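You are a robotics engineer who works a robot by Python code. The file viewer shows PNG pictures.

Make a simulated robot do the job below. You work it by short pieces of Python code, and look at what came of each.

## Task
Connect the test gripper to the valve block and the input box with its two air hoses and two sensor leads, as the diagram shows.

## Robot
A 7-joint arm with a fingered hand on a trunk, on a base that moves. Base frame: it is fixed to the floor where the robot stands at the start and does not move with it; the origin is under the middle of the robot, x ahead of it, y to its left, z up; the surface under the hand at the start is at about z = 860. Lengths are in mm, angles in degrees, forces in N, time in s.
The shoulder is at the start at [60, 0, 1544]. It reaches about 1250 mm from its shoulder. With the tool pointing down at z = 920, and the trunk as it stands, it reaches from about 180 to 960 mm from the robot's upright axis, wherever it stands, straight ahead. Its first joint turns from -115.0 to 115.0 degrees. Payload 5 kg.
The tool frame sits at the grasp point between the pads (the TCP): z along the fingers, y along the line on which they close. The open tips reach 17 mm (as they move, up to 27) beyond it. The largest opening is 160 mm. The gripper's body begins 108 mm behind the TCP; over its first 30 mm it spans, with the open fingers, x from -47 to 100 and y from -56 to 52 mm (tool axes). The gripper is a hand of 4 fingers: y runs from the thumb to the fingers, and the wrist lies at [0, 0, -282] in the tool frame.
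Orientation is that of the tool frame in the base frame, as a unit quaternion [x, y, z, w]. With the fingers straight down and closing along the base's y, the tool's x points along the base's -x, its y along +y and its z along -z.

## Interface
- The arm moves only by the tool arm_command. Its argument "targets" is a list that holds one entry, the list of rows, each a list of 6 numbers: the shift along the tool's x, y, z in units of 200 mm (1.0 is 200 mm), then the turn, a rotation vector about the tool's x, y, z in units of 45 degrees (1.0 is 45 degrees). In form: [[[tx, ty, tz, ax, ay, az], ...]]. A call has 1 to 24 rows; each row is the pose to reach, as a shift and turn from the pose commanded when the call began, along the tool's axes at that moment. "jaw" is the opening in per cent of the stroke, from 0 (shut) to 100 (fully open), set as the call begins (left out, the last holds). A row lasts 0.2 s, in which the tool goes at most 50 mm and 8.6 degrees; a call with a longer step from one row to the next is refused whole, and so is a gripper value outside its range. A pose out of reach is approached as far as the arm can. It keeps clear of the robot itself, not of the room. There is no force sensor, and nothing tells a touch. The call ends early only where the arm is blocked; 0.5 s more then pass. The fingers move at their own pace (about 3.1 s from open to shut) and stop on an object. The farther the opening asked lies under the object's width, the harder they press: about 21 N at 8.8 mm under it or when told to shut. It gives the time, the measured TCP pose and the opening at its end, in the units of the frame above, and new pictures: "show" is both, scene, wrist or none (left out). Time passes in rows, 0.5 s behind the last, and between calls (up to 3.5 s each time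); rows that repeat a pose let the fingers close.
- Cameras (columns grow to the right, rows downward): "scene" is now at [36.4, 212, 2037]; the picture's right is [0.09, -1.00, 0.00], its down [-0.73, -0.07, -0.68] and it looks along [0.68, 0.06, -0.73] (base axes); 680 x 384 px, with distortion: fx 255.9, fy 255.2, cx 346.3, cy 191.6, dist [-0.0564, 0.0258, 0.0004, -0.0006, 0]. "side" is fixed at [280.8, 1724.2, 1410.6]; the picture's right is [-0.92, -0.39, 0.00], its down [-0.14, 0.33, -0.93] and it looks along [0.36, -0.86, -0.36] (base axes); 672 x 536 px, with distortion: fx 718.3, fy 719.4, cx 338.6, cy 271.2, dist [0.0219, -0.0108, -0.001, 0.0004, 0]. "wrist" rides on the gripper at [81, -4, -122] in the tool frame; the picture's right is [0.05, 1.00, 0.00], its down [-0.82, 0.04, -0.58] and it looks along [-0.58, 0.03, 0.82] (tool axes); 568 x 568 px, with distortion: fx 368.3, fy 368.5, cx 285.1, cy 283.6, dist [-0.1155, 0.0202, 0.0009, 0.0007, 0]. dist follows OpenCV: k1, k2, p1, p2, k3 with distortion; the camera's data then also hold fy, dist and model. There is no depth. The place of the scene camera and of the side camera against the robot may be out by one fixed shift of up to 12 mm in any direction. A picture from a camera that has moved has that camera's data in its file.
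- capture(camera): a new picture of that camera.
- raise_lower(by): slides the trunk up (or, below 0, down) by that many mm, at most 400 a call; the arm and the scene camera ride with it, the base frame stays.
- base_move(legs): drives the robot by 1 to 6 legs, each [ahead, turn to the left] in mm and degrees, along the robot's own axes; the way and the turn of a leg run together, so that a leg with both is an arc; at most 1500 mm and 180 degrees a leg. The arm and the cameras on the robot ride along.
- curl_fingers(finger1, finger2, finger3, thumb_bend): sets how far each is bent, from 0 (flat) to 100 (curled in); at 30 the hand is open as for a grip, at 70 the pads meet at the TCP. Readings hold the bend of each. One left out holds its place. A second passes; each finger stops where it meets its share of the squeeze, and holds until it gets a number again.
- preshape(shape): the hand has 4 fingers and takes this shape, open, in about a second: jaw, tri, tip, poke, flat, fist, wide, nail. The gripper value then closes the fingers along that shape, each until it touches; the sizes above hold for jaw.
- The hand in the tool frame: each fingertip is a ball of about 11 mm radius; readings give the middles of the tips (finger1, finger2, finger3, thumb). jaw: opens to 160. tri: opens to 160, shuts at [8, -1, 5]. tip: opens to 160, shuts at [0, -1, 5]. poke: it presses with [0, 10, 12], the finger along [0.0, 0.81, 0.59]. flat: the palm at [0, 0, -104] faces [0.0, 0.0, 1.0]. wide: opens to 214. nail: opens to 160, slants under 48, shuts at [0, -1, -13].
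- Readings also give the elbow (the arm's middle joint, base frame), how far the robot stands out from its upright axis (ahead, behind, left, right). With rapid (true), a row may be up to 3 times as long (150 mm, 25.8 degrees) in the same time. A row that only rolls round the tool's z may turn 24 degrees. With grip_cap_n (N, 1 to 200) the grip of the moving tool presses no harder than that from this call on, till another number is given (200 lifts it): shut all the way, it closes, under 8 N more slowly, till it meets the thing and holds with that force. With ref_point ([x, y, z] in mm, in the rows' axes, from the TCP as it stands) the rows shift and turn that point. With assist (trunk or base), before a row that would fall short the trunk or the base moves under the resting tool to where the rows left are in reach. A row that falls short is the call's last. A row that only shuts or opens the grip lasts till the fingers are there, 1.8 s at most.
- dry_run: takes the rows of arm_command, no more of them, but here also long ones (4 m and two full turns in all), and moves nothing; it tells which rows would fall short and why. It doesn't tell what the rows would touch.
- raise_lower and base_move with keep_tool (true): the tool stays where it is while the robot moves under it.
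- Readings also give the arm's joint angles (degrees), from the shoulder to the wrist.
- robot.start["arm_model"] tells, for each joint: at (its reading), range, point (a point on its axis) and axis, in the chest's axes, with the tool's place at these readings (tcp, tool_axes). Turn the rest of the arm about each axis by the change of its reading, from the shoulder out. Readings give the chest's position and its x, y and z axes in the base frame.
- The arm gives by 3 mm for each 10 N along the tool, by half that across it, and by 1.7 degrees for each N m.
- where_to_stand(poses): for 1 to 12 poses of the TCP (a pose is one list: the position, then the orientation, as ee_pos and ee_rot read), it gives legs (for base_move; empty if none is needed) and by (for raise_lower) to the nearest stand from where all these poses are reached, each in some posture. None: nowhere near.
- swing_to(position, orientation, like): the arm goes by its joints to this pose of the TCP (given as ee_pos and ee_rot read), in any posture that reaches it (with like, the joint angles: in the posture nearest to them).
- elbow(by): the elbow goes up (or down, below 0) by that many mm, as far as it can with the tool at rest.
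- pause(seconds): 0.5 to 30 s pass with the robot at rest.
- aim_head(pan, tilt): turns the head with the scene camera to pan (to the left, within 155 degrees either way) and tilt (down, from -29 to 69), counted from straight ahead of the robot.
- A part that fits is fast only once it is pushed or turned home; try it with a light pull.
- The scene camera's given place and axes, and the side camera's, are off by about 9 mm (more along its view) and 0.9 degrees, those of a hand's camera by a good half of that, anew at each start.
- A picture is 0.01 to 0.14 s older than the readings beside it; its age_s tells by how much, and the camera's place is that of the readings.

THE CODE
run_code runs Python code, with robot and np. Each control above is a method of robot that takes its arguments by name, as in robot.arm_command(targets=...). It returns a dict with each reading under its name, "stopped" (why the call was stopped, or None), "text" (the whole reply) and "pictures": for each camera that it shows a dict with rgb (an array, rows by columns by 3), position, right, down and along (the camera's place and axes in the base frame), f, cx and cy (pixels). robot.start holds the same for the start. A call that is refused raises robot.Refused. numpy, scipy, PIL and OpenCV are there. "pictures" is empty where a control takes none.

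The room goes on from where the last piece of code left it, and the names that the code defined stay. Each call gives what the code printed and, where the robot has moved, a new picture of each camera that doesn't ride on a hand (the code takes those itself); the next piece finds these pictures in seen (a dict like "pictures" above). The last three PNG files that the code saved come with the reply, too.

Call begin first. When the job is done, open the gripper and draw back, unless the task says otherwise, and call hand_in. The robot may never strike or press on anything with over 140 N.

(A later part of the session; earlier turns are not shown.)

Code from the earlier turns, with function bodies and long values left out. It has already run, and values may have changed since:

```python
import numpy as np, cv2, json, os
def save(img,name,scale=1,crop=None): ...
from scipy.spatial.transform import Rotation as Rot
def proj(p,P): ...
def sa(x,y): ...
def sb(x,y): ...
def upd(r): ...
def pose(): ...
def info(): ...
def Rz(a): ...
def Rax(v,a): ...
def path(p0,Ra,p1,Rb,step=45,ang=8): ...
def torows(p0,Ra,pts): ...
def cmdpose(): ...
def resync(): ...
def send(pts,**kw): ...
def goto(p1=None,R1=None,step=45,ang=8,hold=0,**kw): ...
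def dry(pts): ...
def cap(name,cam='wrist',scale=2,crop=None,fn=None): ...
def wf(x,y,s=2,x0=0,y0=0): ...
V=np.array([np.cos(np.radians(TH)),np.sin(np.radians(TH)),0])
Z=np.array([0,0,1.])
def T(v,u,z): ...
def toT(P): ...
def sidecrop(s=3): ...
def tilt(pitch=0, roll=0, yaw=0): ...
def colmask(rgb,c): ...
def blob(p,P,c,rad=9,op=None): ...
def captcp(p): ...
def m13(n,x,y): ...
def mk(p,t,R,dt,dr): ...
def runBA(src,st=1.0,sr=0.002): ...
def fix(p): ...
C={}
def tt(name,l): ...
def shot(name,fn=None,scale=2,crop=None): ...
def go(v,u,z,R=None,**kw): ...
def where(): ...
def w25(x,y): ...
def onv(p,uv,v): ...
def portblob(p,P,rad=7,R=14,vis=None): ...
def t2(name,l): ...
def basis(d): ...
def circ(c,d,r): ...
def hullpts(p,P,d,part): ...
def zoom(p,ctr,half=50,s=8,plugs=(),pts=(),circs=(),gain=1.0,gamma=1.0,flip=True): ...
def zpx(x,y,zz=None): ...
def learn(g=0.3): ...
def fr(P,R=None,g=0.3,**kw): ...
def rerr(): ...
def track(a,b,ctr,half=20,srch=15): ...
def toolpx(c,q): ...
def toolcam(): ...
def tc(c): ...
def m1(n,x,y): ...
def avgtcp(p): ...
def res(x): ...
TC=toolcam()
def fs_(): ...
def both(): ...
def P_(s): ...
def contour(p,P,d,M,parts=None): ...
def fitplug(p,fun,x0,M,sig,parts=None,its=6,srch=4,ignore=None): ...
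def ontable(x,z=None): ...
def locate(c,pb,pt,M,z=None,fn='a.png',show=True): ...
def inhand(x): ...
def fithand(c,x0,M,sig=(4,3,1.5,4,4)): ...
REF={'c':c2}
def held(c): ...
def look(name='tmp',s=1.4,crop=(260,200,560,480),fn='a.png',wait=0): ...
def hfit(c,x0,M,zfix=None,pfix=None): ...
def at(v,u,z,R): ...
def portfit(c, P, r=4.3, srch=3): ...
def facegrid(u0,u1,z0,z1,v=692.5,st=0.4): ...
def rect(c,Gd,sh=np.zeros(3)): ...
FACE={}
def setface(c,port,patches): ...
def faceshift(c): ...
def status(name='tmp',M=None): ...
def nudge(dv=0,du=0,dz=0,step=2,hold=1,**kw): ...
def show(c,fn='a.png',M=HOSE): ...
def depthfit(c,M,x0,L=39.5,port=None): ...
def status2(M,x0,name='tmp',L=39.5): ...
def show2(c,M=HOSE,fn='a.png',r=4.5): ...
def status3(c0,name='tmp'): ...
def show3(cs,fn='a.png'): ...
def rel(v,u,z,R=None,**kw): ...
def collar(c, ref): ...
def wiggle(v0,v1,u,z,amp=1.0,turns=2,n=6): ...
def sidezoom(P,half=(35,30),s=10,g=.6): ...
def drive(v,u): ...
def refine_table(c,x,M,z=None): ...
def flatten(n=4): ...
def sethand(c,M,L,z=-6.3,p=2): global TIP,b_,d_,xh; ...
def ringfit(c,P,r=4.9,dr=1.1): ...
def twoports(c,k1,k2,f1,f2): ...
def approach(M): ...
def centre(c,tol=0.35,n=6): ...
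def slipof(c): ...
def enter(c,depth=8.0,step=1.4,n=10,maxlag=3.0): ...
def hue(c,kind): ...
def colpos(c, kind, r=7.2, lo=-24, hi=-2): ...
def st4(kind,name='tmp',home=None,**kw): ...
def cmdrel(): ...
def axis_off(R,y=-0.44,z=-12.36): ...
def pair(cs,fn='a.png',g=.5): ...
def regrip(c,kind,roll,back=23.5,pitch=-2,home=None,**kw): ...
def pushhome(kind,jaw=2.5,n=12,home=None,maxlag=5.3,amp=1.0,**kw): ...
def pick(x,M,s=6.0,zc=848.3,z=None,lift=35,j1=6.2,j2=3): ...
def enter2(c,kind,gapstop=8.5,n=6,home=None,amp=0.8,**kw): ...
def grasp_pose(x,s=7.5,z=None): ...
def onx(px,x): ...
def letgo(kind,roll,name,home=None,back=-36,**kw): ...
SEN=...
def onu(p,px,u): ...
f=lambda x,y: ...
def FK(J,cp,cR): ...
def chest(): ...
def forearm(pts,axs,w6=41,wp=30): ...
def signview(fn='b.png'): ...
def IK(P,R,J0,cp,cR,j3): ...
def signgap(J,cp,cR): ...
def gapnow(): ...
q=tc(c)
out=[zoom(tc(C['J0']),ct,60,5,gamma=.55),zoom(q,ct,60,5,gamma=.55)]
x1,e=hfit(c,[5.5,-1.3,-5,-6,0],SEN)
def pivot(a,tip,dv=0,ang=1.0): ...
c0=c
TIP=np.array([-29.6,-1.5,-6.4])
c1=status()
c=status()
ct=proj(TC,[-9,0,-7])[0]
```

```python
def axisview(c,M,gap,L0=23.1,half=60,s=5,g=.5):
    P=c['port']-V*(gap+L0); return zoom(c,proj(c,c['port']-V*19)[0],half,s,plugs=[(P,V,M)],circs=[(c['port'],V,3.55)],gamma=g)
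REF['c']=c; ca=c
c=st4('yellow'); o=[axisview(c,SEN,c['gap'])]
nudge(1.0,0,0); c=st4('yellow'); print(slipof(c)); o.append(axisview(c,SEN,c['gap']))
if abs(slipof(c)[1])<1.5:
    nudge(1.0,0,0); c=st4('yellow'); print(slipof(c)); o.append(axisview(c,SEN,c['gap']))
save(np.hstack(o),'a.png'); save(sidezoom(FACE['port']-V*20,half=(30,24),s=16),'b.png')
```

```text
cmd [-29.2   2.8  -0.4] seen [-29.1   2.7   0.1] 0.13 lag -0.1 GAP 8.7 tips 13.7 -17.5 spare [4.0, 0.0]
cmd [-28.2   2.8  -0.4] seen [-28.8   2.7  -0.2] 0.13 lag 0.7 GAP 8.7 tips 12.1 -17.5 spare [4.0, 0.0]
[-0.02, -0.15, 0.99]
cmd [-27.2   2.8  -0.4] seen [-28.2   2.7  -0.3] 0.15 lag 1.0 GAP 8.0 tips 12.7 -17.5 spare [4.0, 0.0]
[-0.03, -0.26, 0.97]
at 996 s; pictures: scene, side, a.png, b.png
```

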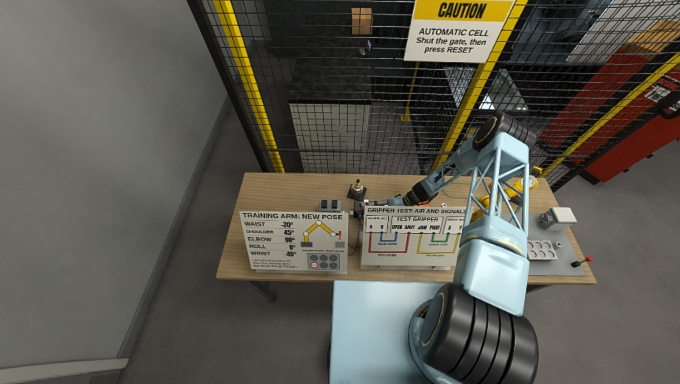

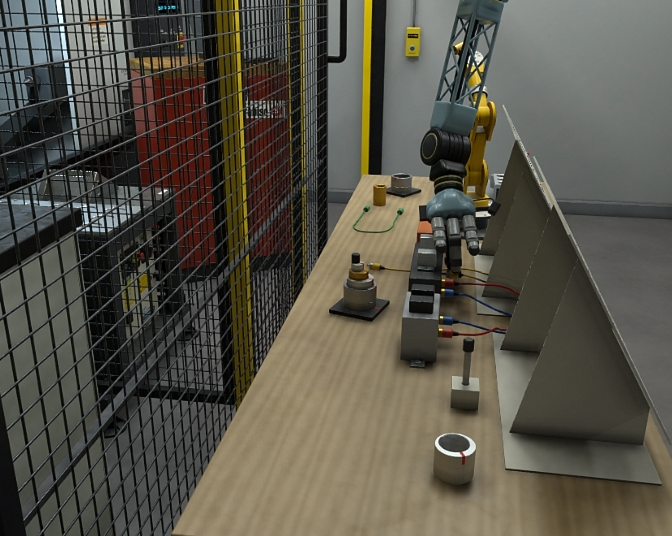

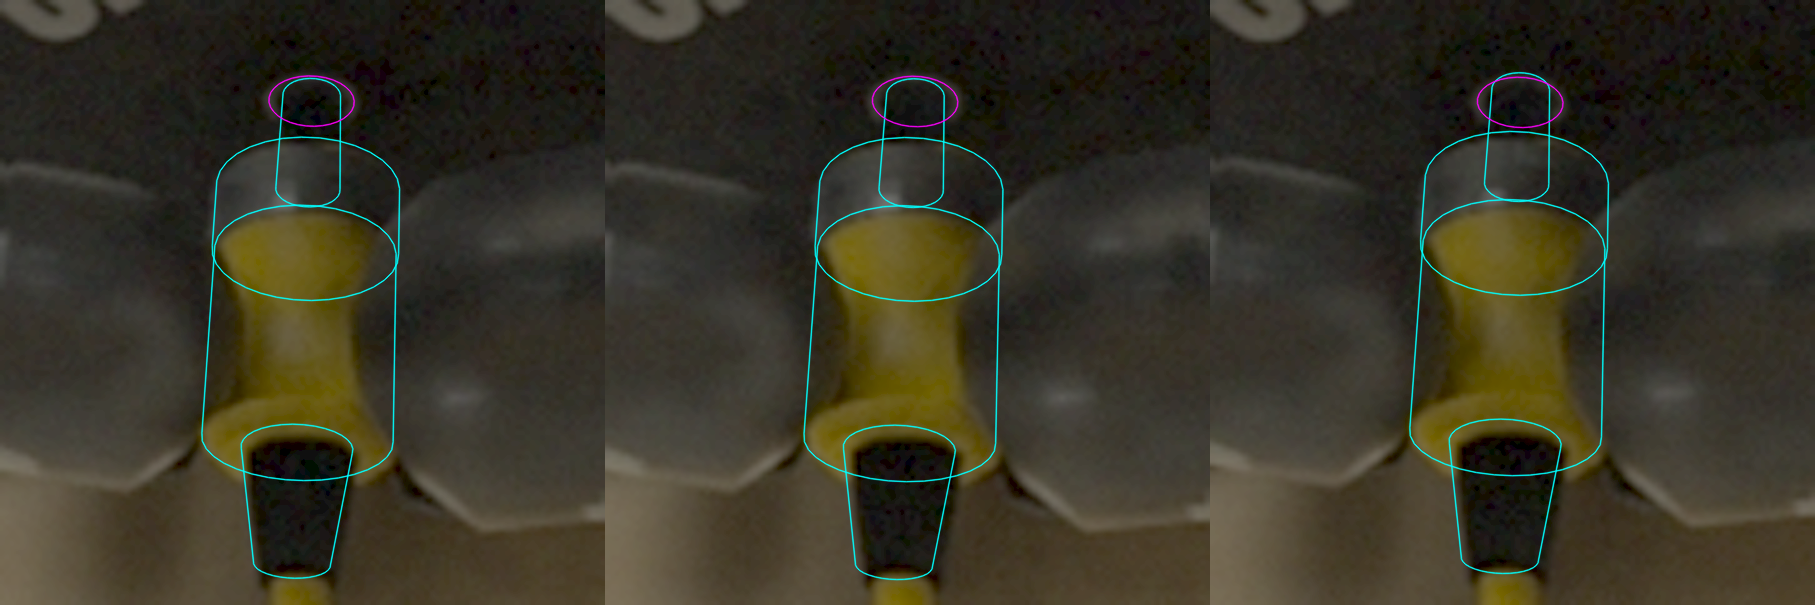

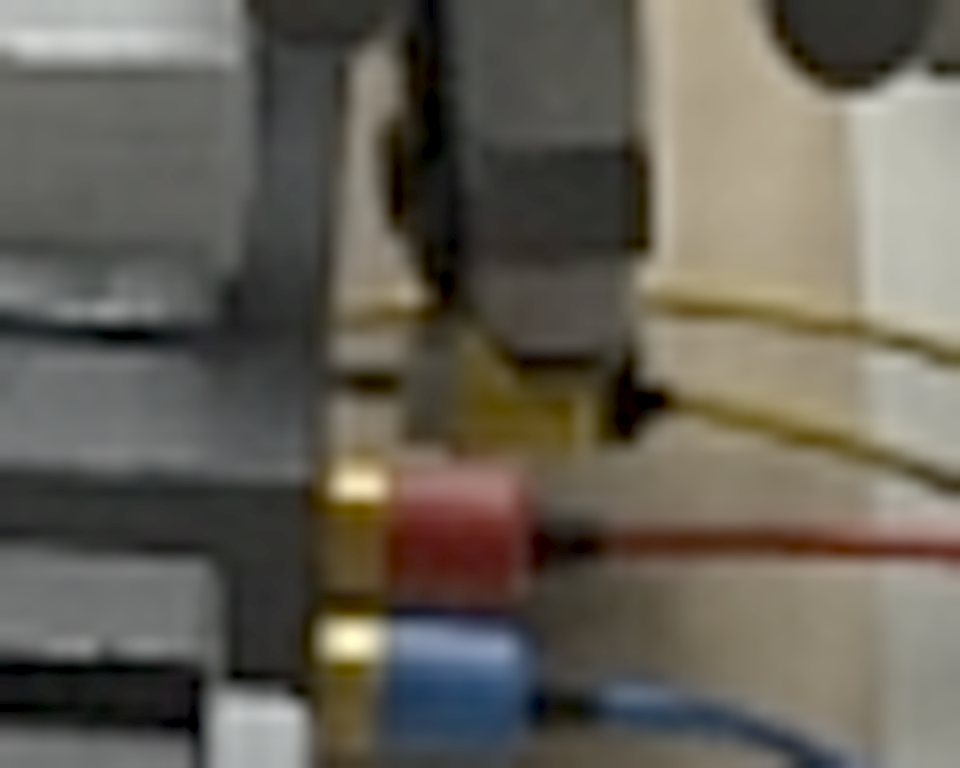

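```python
o=[]
for i in range(3):
    v,u,z=cmdrel(); wiggle(v,v+(0.3 if i==0 else 1.0),u,z,amp=0.8); c=st4('yellow'); s=slipof(c); print('  slip',s); o.append(axisview(c,SEN,c['gap']+.5))
    if abs(s[1])>3 or c['lag']>1.9: break
save(np.hstack(o),'a.png'); save(sidezoom(FACE['port']-V*20,half=(30,24),s=16),'b.png')
```

```text
cmd [-26.9   2.8  -0.4] seen [-27.4   2.9  -0.7] 0.16 lag 0.5 GAP 7.9 tips 12.0 -17.5 spare [4.0, 0.0]
  slip [0.08, -1.87, 0.91]
cmd [-25.9   2.8  -0.4] seen [-26.2   2.8  -0. ] 0.16 lag 0.4 GAP 7.3 tips 12.0 -17.5 spare [4.0, 0.0]
  slip [0.2, -3.97, 0.85]
at 1002 s; pictures: scene, side, a.png, b.png
```

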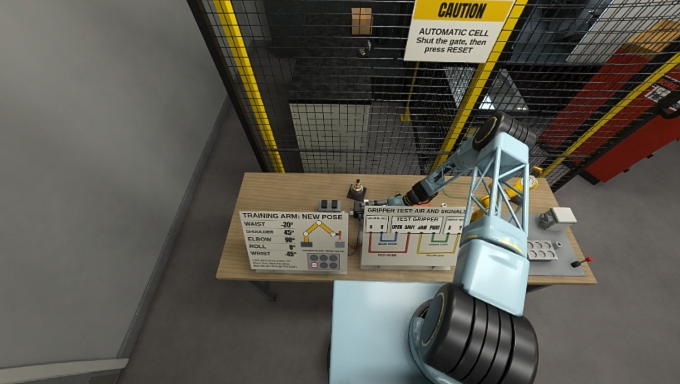

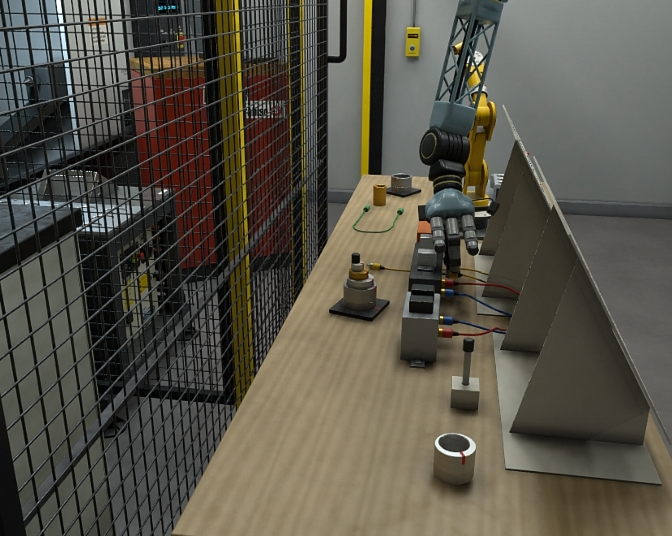

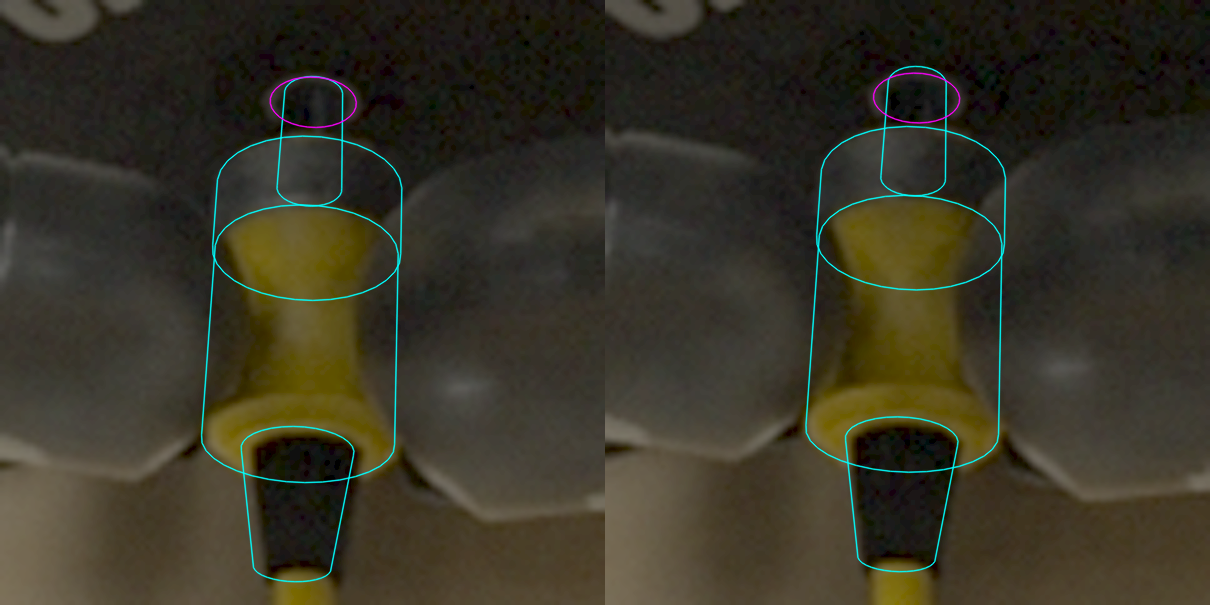

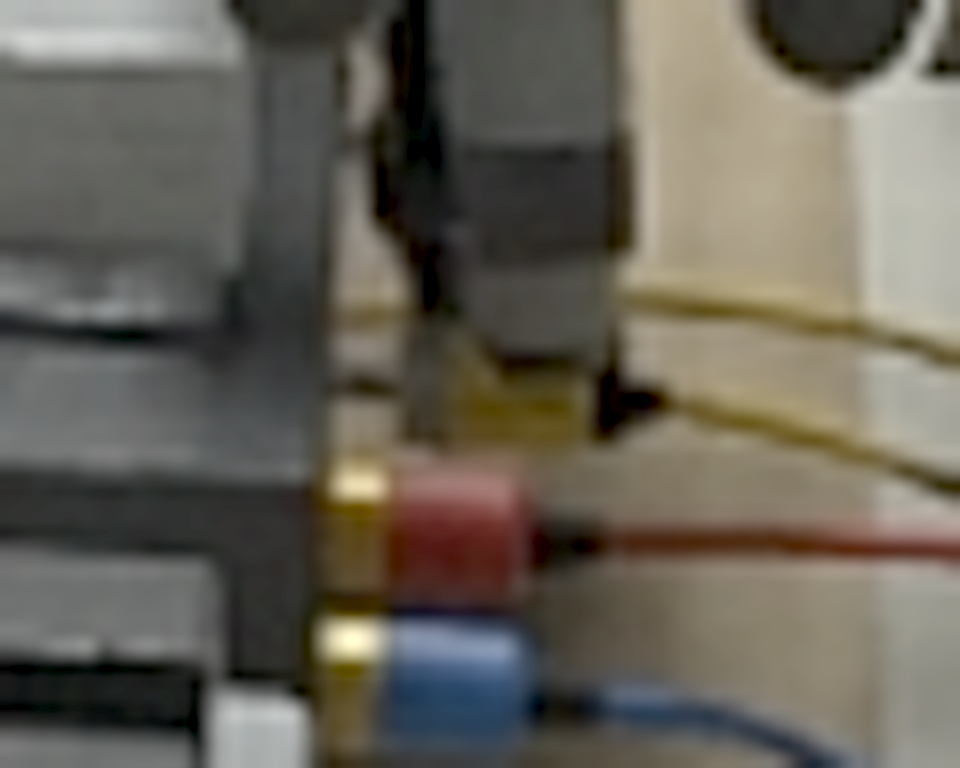

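```python
o=[]; REF['c']=c
for i in range(4):
    v,u,z=cmdrel(); wiggle(v,v+0.7,u,z,amp=1.0); c=st4('yellow'); s=slipof(c); print('  slip',s); o.append(axisview(c,SEN,c['gap']+.5,s=4))
    if abs(s[1])>5 or c['lag']>1.9: break
save(np.hstack(o),'a.png'); save(sidezoom(FACE['port']-V*20,half=(30,24),s=16),'b.png'); gapnow()
```

```text
cmd [-25.2   2.8  -0.4] seen [-26.1   3.2  -0.7] 0.17 lag 1.0 GAP 8.0 tips 12.0 -17.5 spare [4.0, 0.0]
  slip [0.17, -0.99, 0.96]
cmd [-24.5   2.8  -0.4] seen [-25.    2.9  -1.3] 0.2 lag 0.6 GAP 7.7 tips 12.2 -17.5 spare [4.0, 0.0]
  slip [0.58, -3.29, 0.89]
cmd [-23.8   2.8  -0.4] seen [-24.5   3.2  -1.1] 0.21 lag 0.7 GAP 7.9 tips 12.2 -17.5 spare [4.0, 0.0]
  slip [2.05, -4.97, 0.9]
cmd [-23.1   2.8  -0.4] seen [-23.8   3.   -0.5] 0.23 lag 0.7 GAP 7.4 tips 11.4 -17.5 spare [4.0, 0.0]
  slip [1.87, -6.31, 0.88]
sign gap 59.2 J [24.6, 87.7, 15.0, 87.3, 32.4, 32.1, -145.2] chest z 1571.0
at 1014 s; pictures: scene, side, a.png, b.png
```

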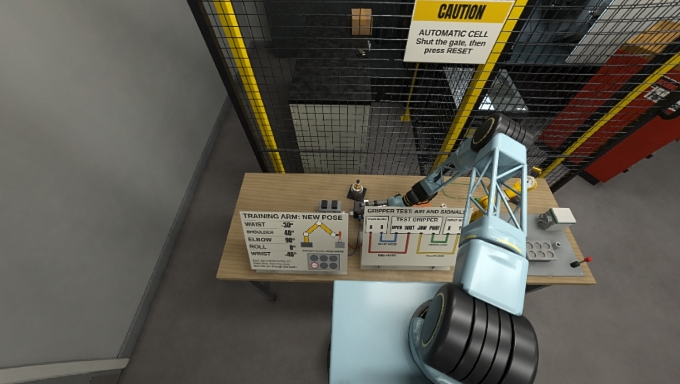

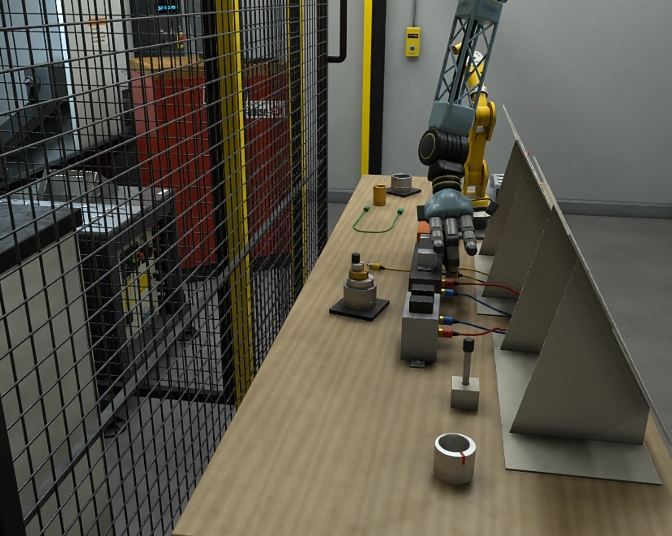

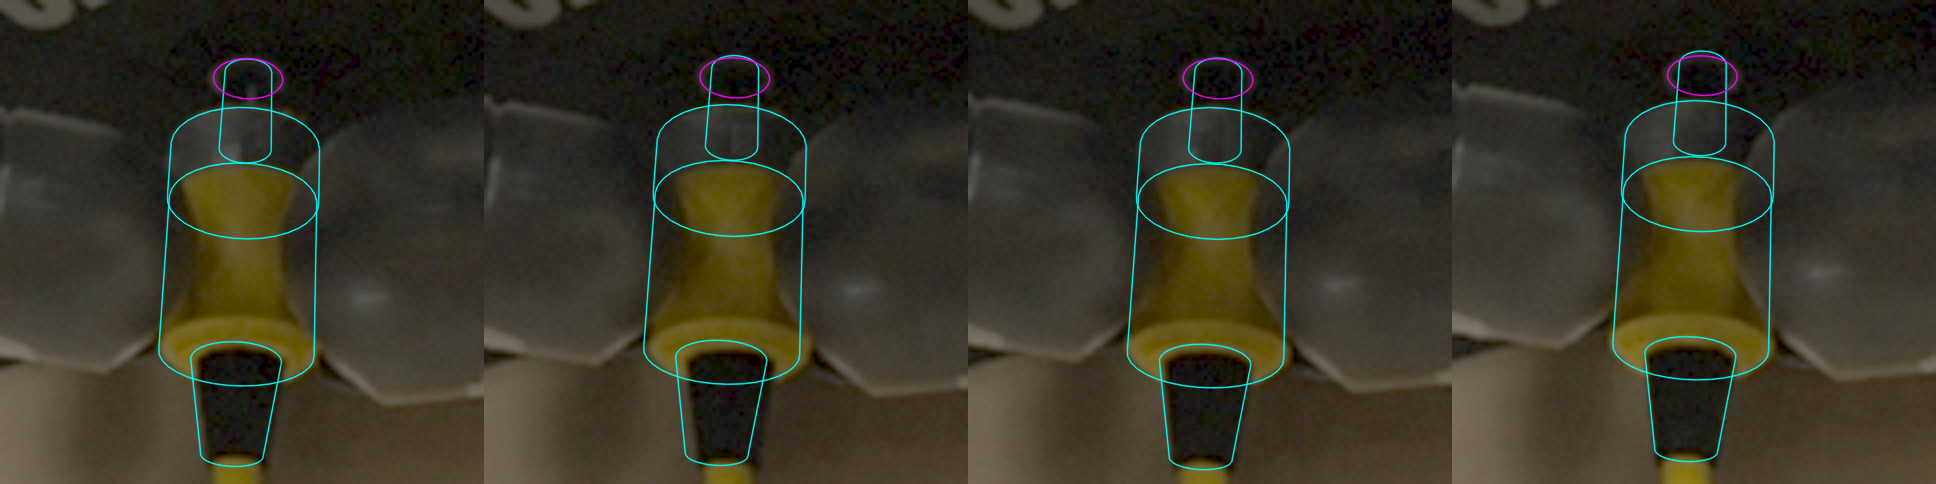

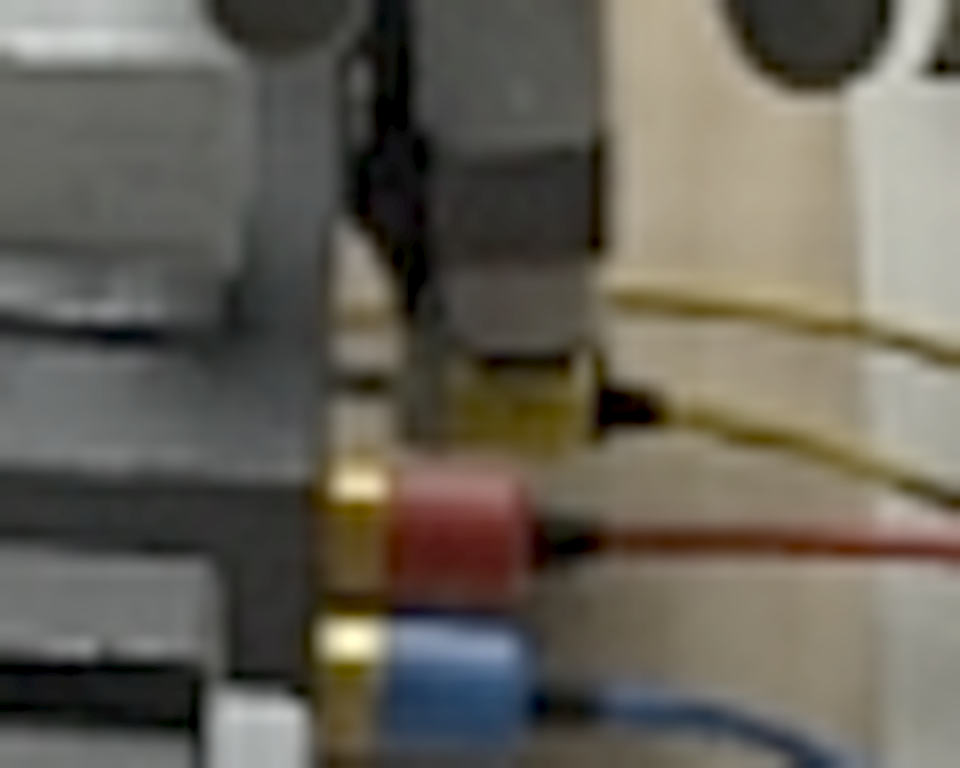

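```python
REF['c']=c; o=[axisview(c,SEN,c['gap']+.5,s=4)]
for i in range(3):
    nudge(-1.0,0,0); c=st4('yellow'); s=slipof(c); print('  slip',s); o.append(axisview(c,SEN,c['gap']+.5,s=4))
save(np.hstack(o),'a.png'); save(sidezoom(FACE['port']-V*20,half=(30,24),s=16),'b.png'); fs_()
```

```text
cmd [-24.1   2.8  -0.4] seen [-23.9   2.9  -0.5] 0.24 lag -0.2 GAP 7.6 tips 11.4 -17.5 spare [4.0, 0.0]
  slip [0.22, 0.28, 0.96]
cmd [-25.1   2.8  -0.4] seen [-24.4   2.9  -0.4] 0.21 lag -0.7 GAP 7.9 tips 11.4 -17.5 spare [4.0, 0.0]
  slip [0.18, 0.34, 0.96]
cmd [-26.1   2.8  -0.4] seen [-25.6   3.   -0.6] 0.19 lag -0.5 GAP 9.4 tips 11.4 -17.5 spare [4.0, 0.0]
  slip [0.17, 0.26, 0.94]
fingers 126.4 [4.0, 74.0, 0.0, 58.0] [[30.0, 120.2, -11.4], [0.5, 11.4, -13.4], [-29.7, 126.6, -16.6], [0.4, -17.5, -13.7]]
at 1015 s; pictures: scene, side, a.png, b.png
```

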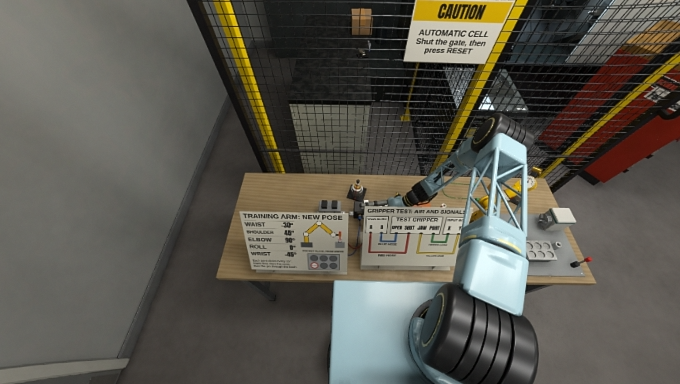

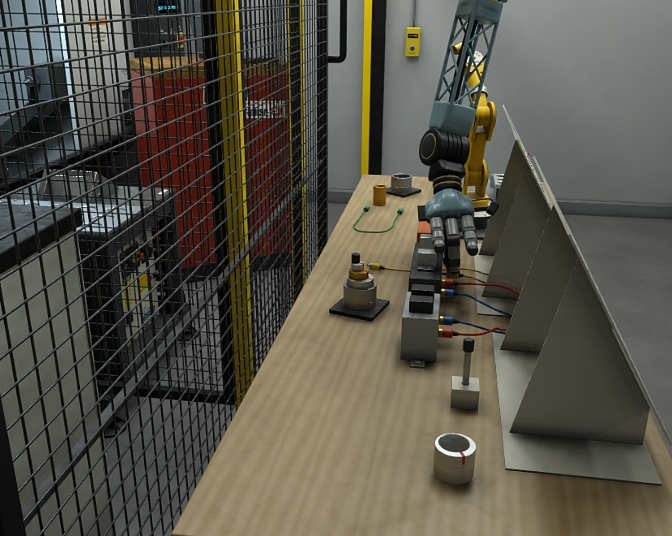

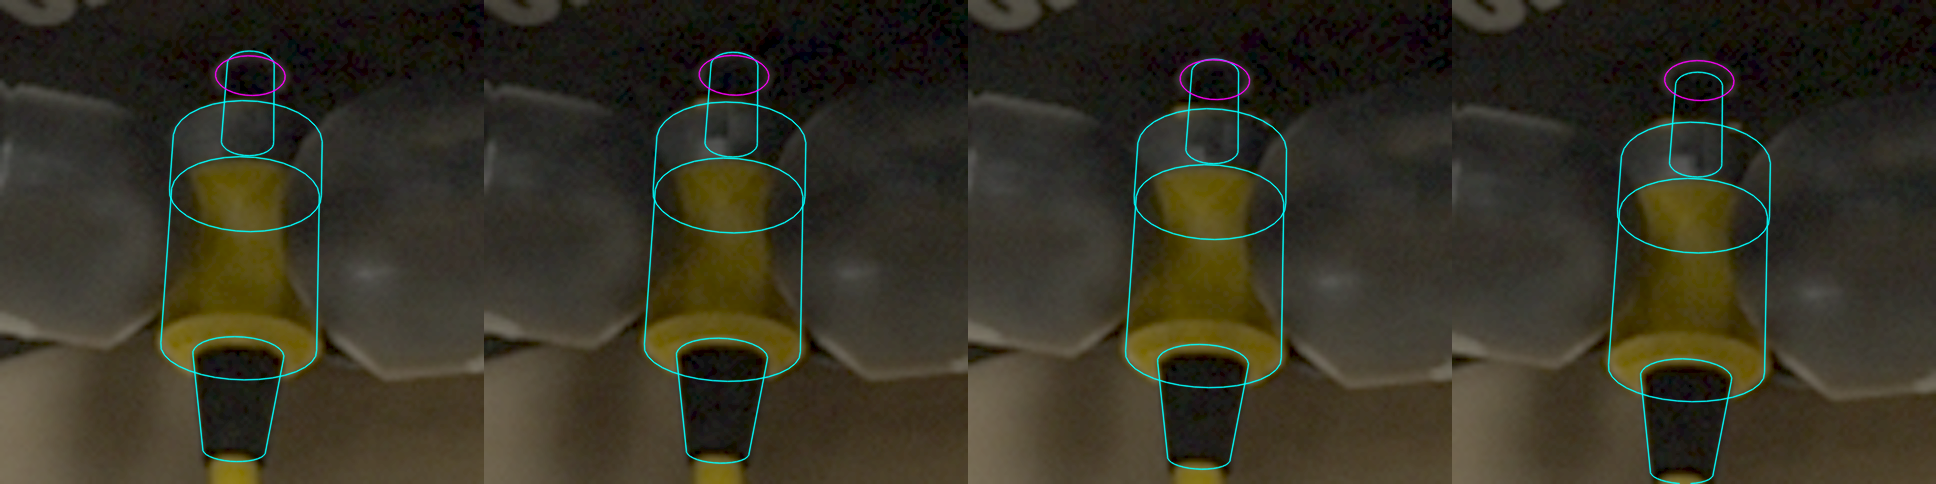

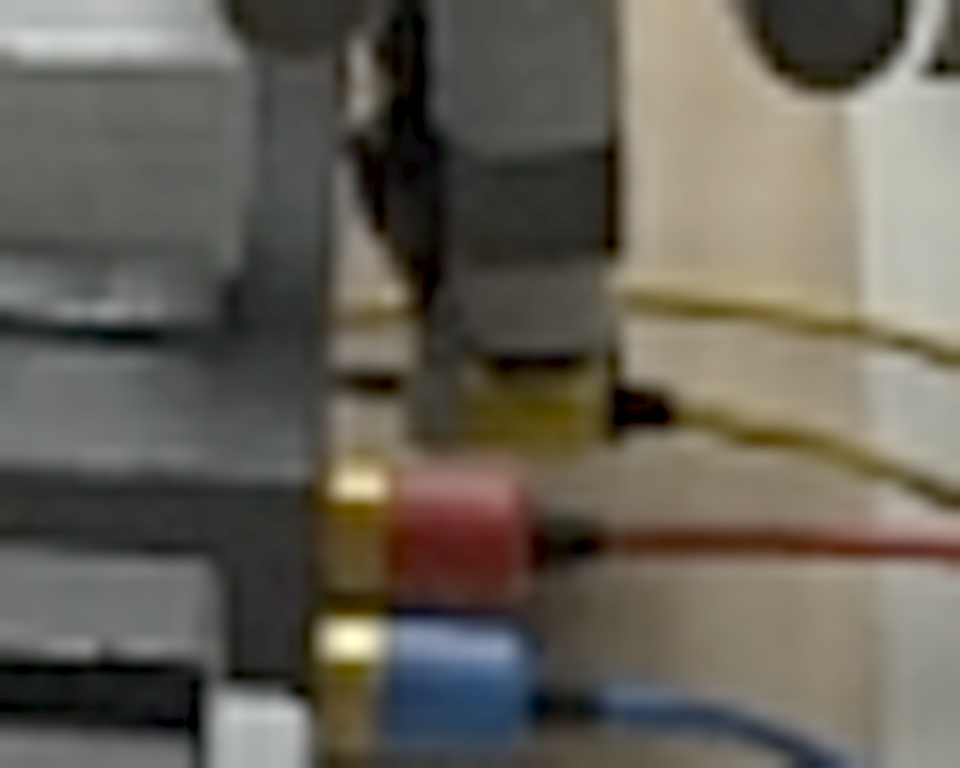

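```python
v,u,z=cmdrel(); rel(-34,u,z,step=3); rel(-44,u,z,tilt(0,38)@Rot.from_euler('y',4,degrees=True).as_matrix(),step=3,ang=1,hold=1); gapnow()
ca=shot('tmp'); fs_()
goto(cmdpose()[0]+Z*0.3,jaw=0,hold=2); fs_()
upd(robot.curl_fingers(finger1=0,finger3=0)); fs_(); upd(robot.pause(seconds=1)); fs_()
c=shot('tmp2'); ct=proj(TC,[-7,0,-7])[0]
save(np.hstack([zoom(tc(k),ct,60,6,gamma=.5) for k in (ca,c)]),'a.png'); save(sidezoom(FACE['port']-V*35,half=(30,24),s=16),'b.png')
```

```text
sign gap 25.2 J [29.8, 87.8, 18.7, 93.2, 33.1, 24.4, -150.0] chest z 1571.0
fingers 126.4 [4.0, 74.0, 0.0, 58.0] [[30.0, 120.2, -11.4], [0.5, 11.4, -13.4], [-29.7, 126.6, -16.6], [0.4, -17.5, -13.7]]
nail 4.3 [20.0, 74.0, 17.0, 59.0] [[30.0, 101.9, 0.4], [0.5, 12.3, -12.2], [-30.3, 106.7, -1.2], [-0.1, -16.5, -13.5]]
fingers 120.3 [9.0, 74.0, 2.0, 59.0] [[31.2, 114.3, -7.6], [0.5, 12.3, -12.2], [-29.9, 122.2, -13.7], [-0.1, -16.5, -13.5]]
fingers 119.7 [9.0, 74.0, 2.0, 59.0] [[30.0, 114.0, -5.9], [0.5, 12.3, -12.2], [-29.9, 122.2, -13.7], [-0.1, -16.5, -13.5]]
at 1021 s; pictures: scene, side, a.png, b.png
```

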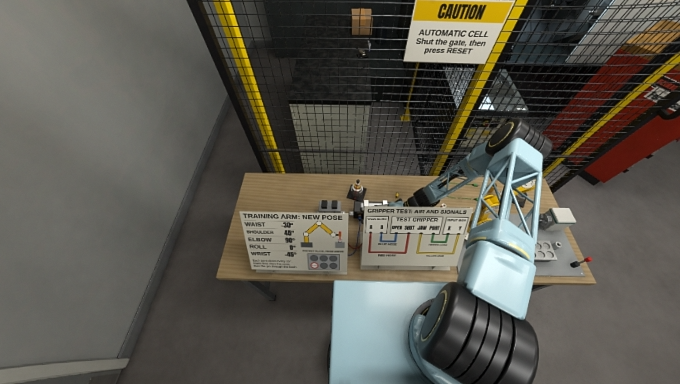

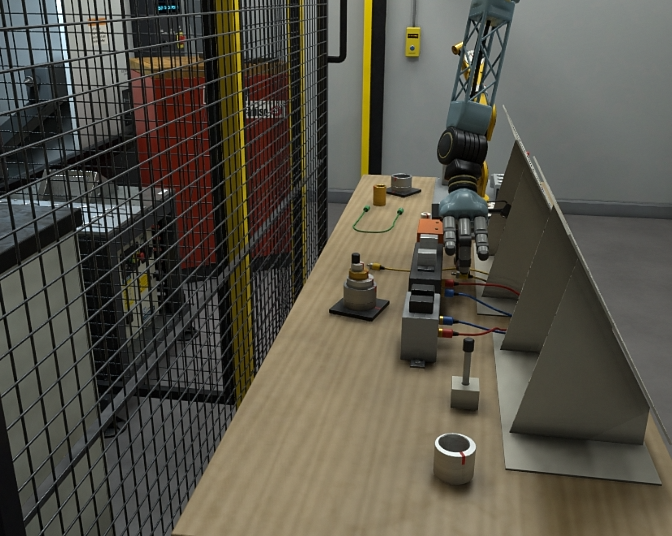

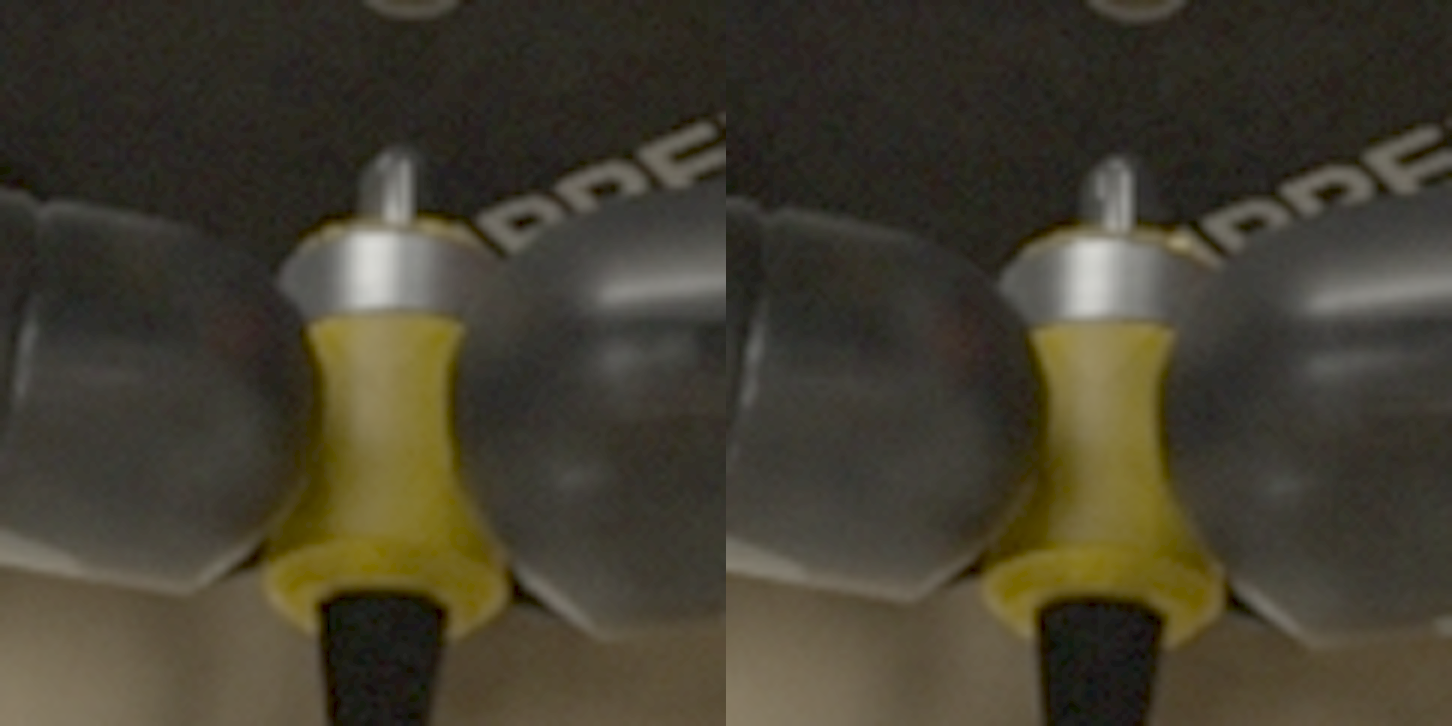

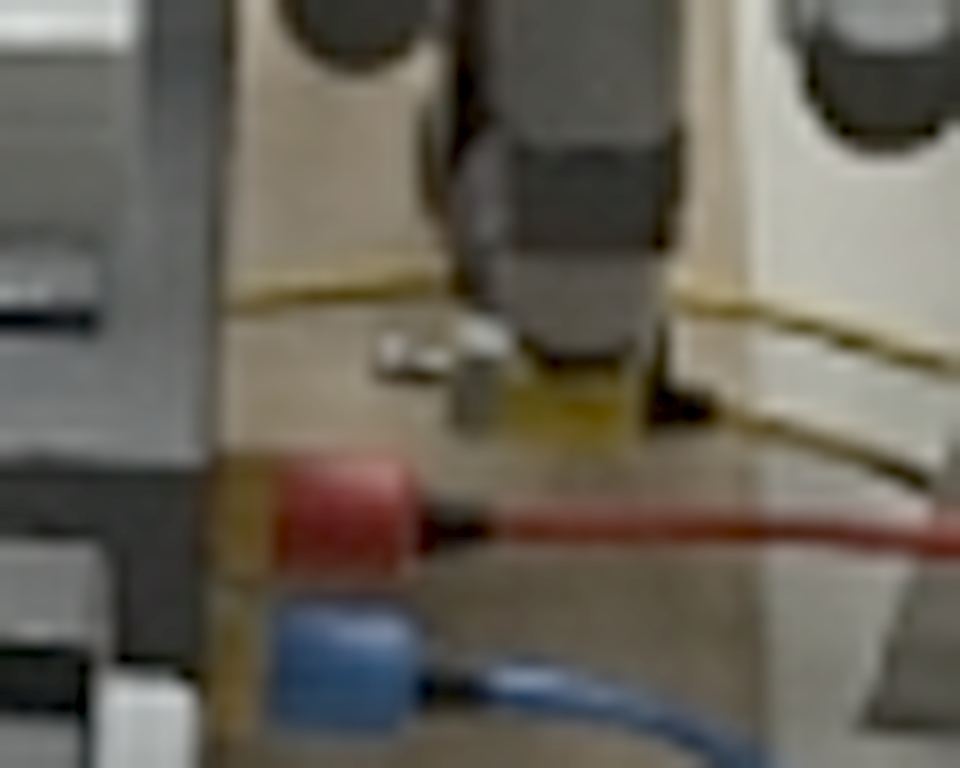

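```python
Ry=lambda a:Rot.from_euler('y',a,degrees=True).as_matrix()
R8=tilt(0,38)@Ry(8); TIP=R8.T@T(26.4,-3.0,0.6)+np.array([0.2,0.1,0.3]); print(TIP)
RI=tilt(0,38)@Ry(9.5); REF['c']=c
goto(FACE['port']+T(-8,0,0)-RI@TIP,RI,step=3,ang=1.5,hold=1); c=status()
nudge(-c['e'][0]-2,-c['e'][1],-c['e'][2]); c=status(); c=centre(c,n=3); REF['c']=c
save(np.hstack([zoom(c,proj(c,c['port']-V*19)[0],60,6,gamma=.5),axisview(c,SEN,10-c['e'][0],s=6)]),'a.png'); save(sidezoom(FACE['port']-V*20,half=(30,24),s=16),'b.png'); gapnow()
```

```text
[-25.6  -1.9  -5.7]
cmd tip [-8. -0.  0.] | seen tip-port [-8.11, 0.28, -0.18] 0.1 | held [-0.06, 0.82, 0.86] boot [-0.0, -0.36, 0.97] [0.17, 0.23, -0.13]
cmd tip [-1.9 -0.3  0.2] | seen tip-port [-1.96, -0.77, 0.51] 0.14 | held [0.14, 0.99, 0.87] boot [0.03, -0.37, 0.97] [0.16, 0.16, -0.27]
cmd tip [-1.9  0.3 -0.2] | seen tip-port [-1.4, 0.27, -0.16] 0.16 | held [0.1, 0.96, 0.86] boot [-0.02, -0.38, 0.96] [0.06, 0.28, -0.22]
sign gap 62.8 J [23.8, 87.8, 14.3, 86.5, 31.0, 34.0, -143.3] chest z 1571.7
at 1024 s; pictures: scene, side, a.png, b.png
```

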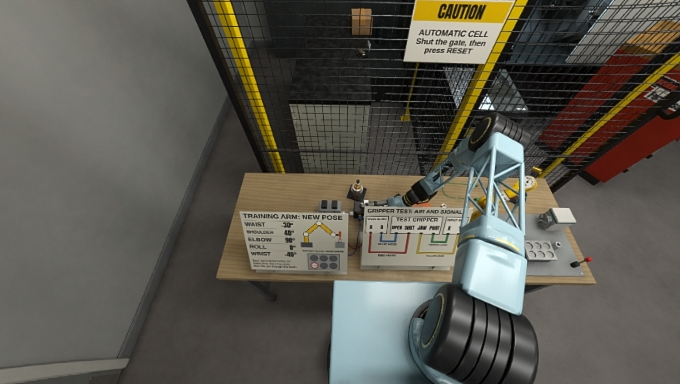

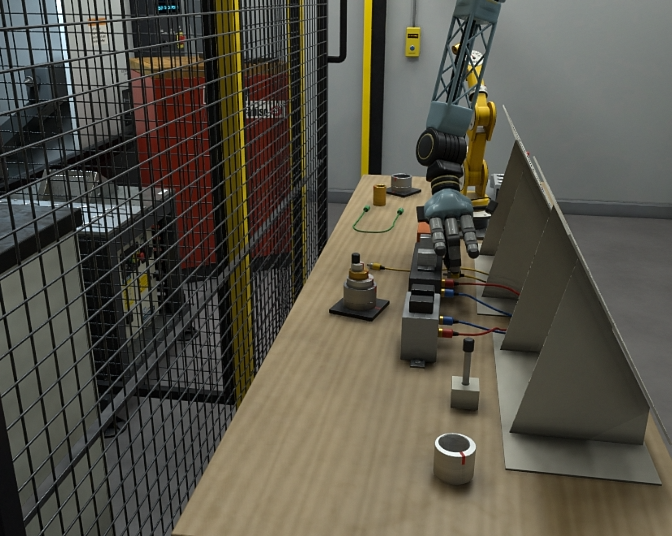

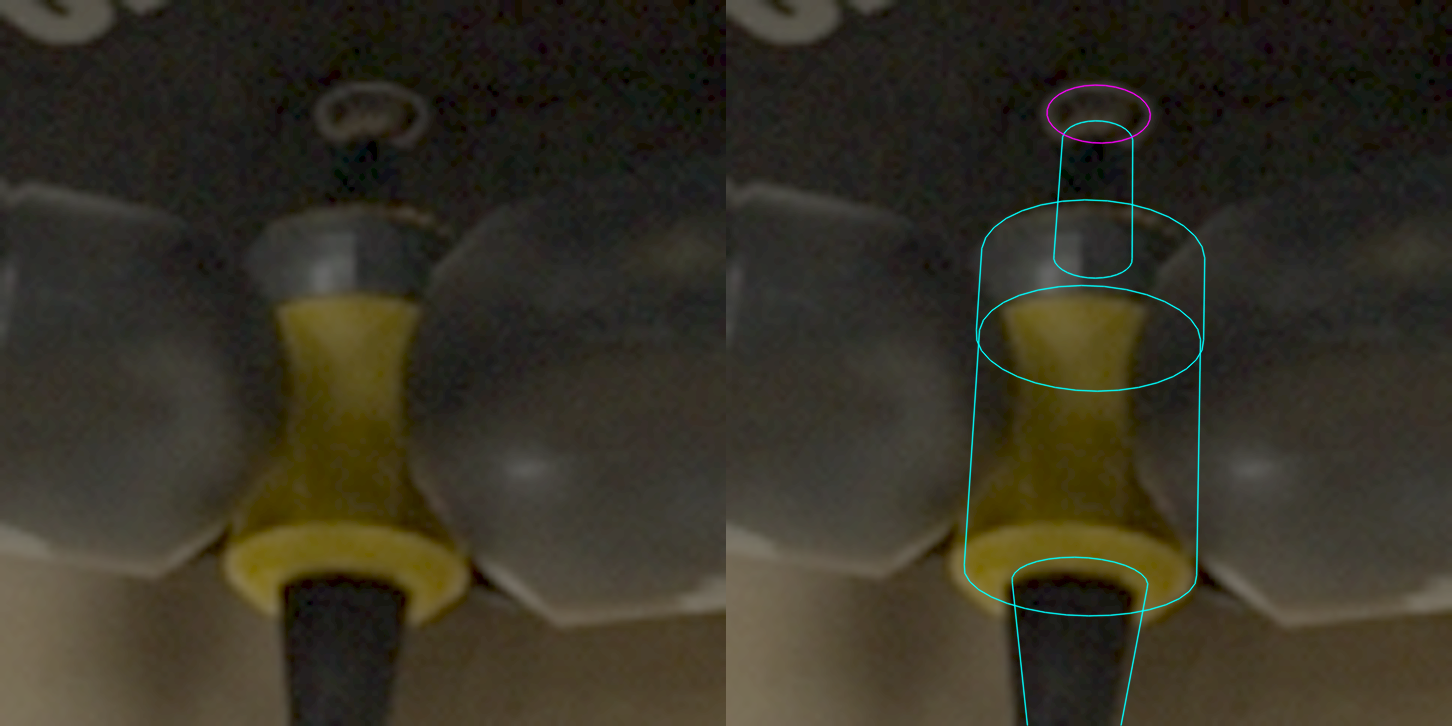

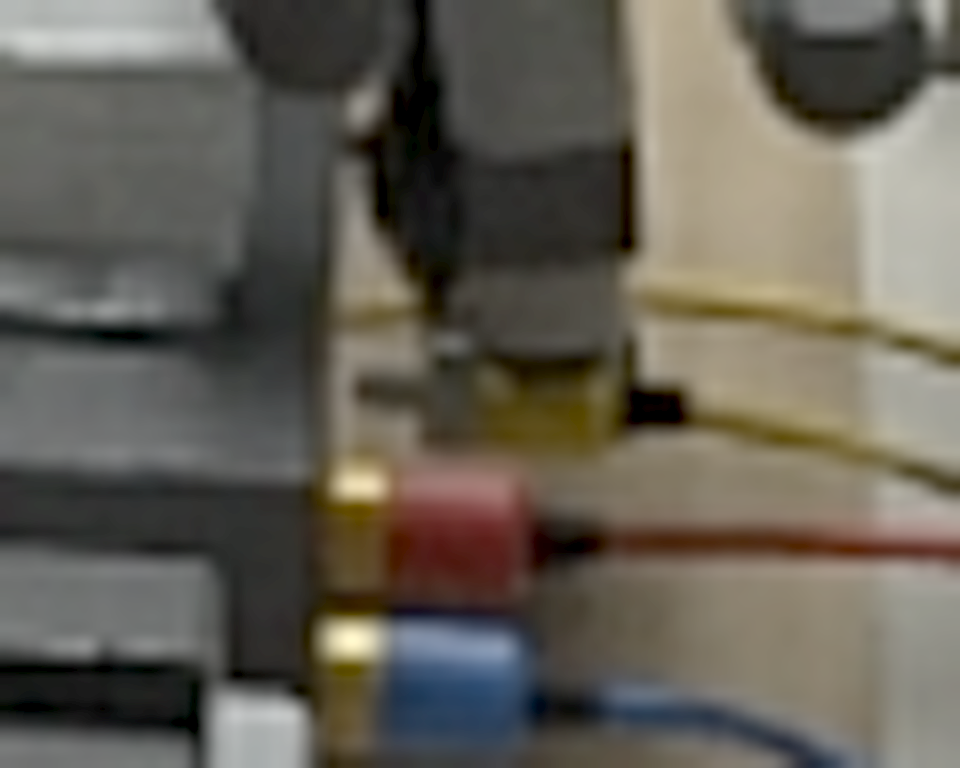

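```python
def tnudge(dv,dy,dz):
    R=cmdpose()[1]; y=R[:,1]-V*(R[:,1]@V); z=R[:,2]-V*(R[:,2]@V); d=toT(dy*y/np.linalg.norm(y)+dz*z/np.linalg.norm(z)); return nudge(dv,d[1],d[2])
tnudge(1.0,-0.4,-0.4); c=st4('yellow'); print(slipof(c)); o=[]
for i in range(3):
    nudge(1.1,0,0); c=st4('yellow'); s=slipof(c); print('  slip',s); o.append(axisview(c,SEN,c['gap']+.5,s=4))
    if abs(s[1])>2 or c['lag']>1.2: break
v,u,z=cmdrel(); wiggle(v,v+0.8,u,z,amp=.6); c=st4('yellow'); s=slipof(c); print('  slip',s); o.append(axisview(c,SEN,c['gap']+.5,s=4))
save(np.hstack(o),'a.png'); save(sidezoom(FACE['port']-V*20,half=(30,24),s=16),'b.png')
```

```text
cmd [-27.1   2.1  -0.1] seen [-27.1   2.7  -0.1] 0.17 lag 0.0 GAP 10.8 tips 12.3 -16.5 spare [9.0, 1.0]
[-0.15, 0.28, 0.94]
cmd [-26.    2.1  -0.1] seen [-26.6   2.6   0.2] 0.17 lag 0.6 GAP 10.2 tips 12.3 -16.5 spare [9.0, 1.0]
  slip [-0.05, 0.24, 0.94]
cmd [-24.9   2.1  -0.1] seen [-25.9   2.4   0.1] 0.18 lag 1.0 GAP 9.4 tips 12.3 -16.5 spare [9.0, 1.0]
  slip [-0.14, 0.2, 0.94]
cmd [-23.8   2.1  -0.1] seen [-24.8   2.3   0.3] 0.21 lag 1.0 GAP 8.3 tips 12.3 -16.5 spare [9.0, 1.0]
  slip [-0.41, -0.54, 0.88]
cmd [-23.    2.1  -0.1] seen [-24.4   2.2   0.2] 0.21 lag 1.4 GAP 8.0 tips 12.3 -16.5 spare [9.0, 1.0]
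  slip [-0.32, -0.72, 0.84]
at 1029 s; pictures: scene, side, a.png, b.png
```

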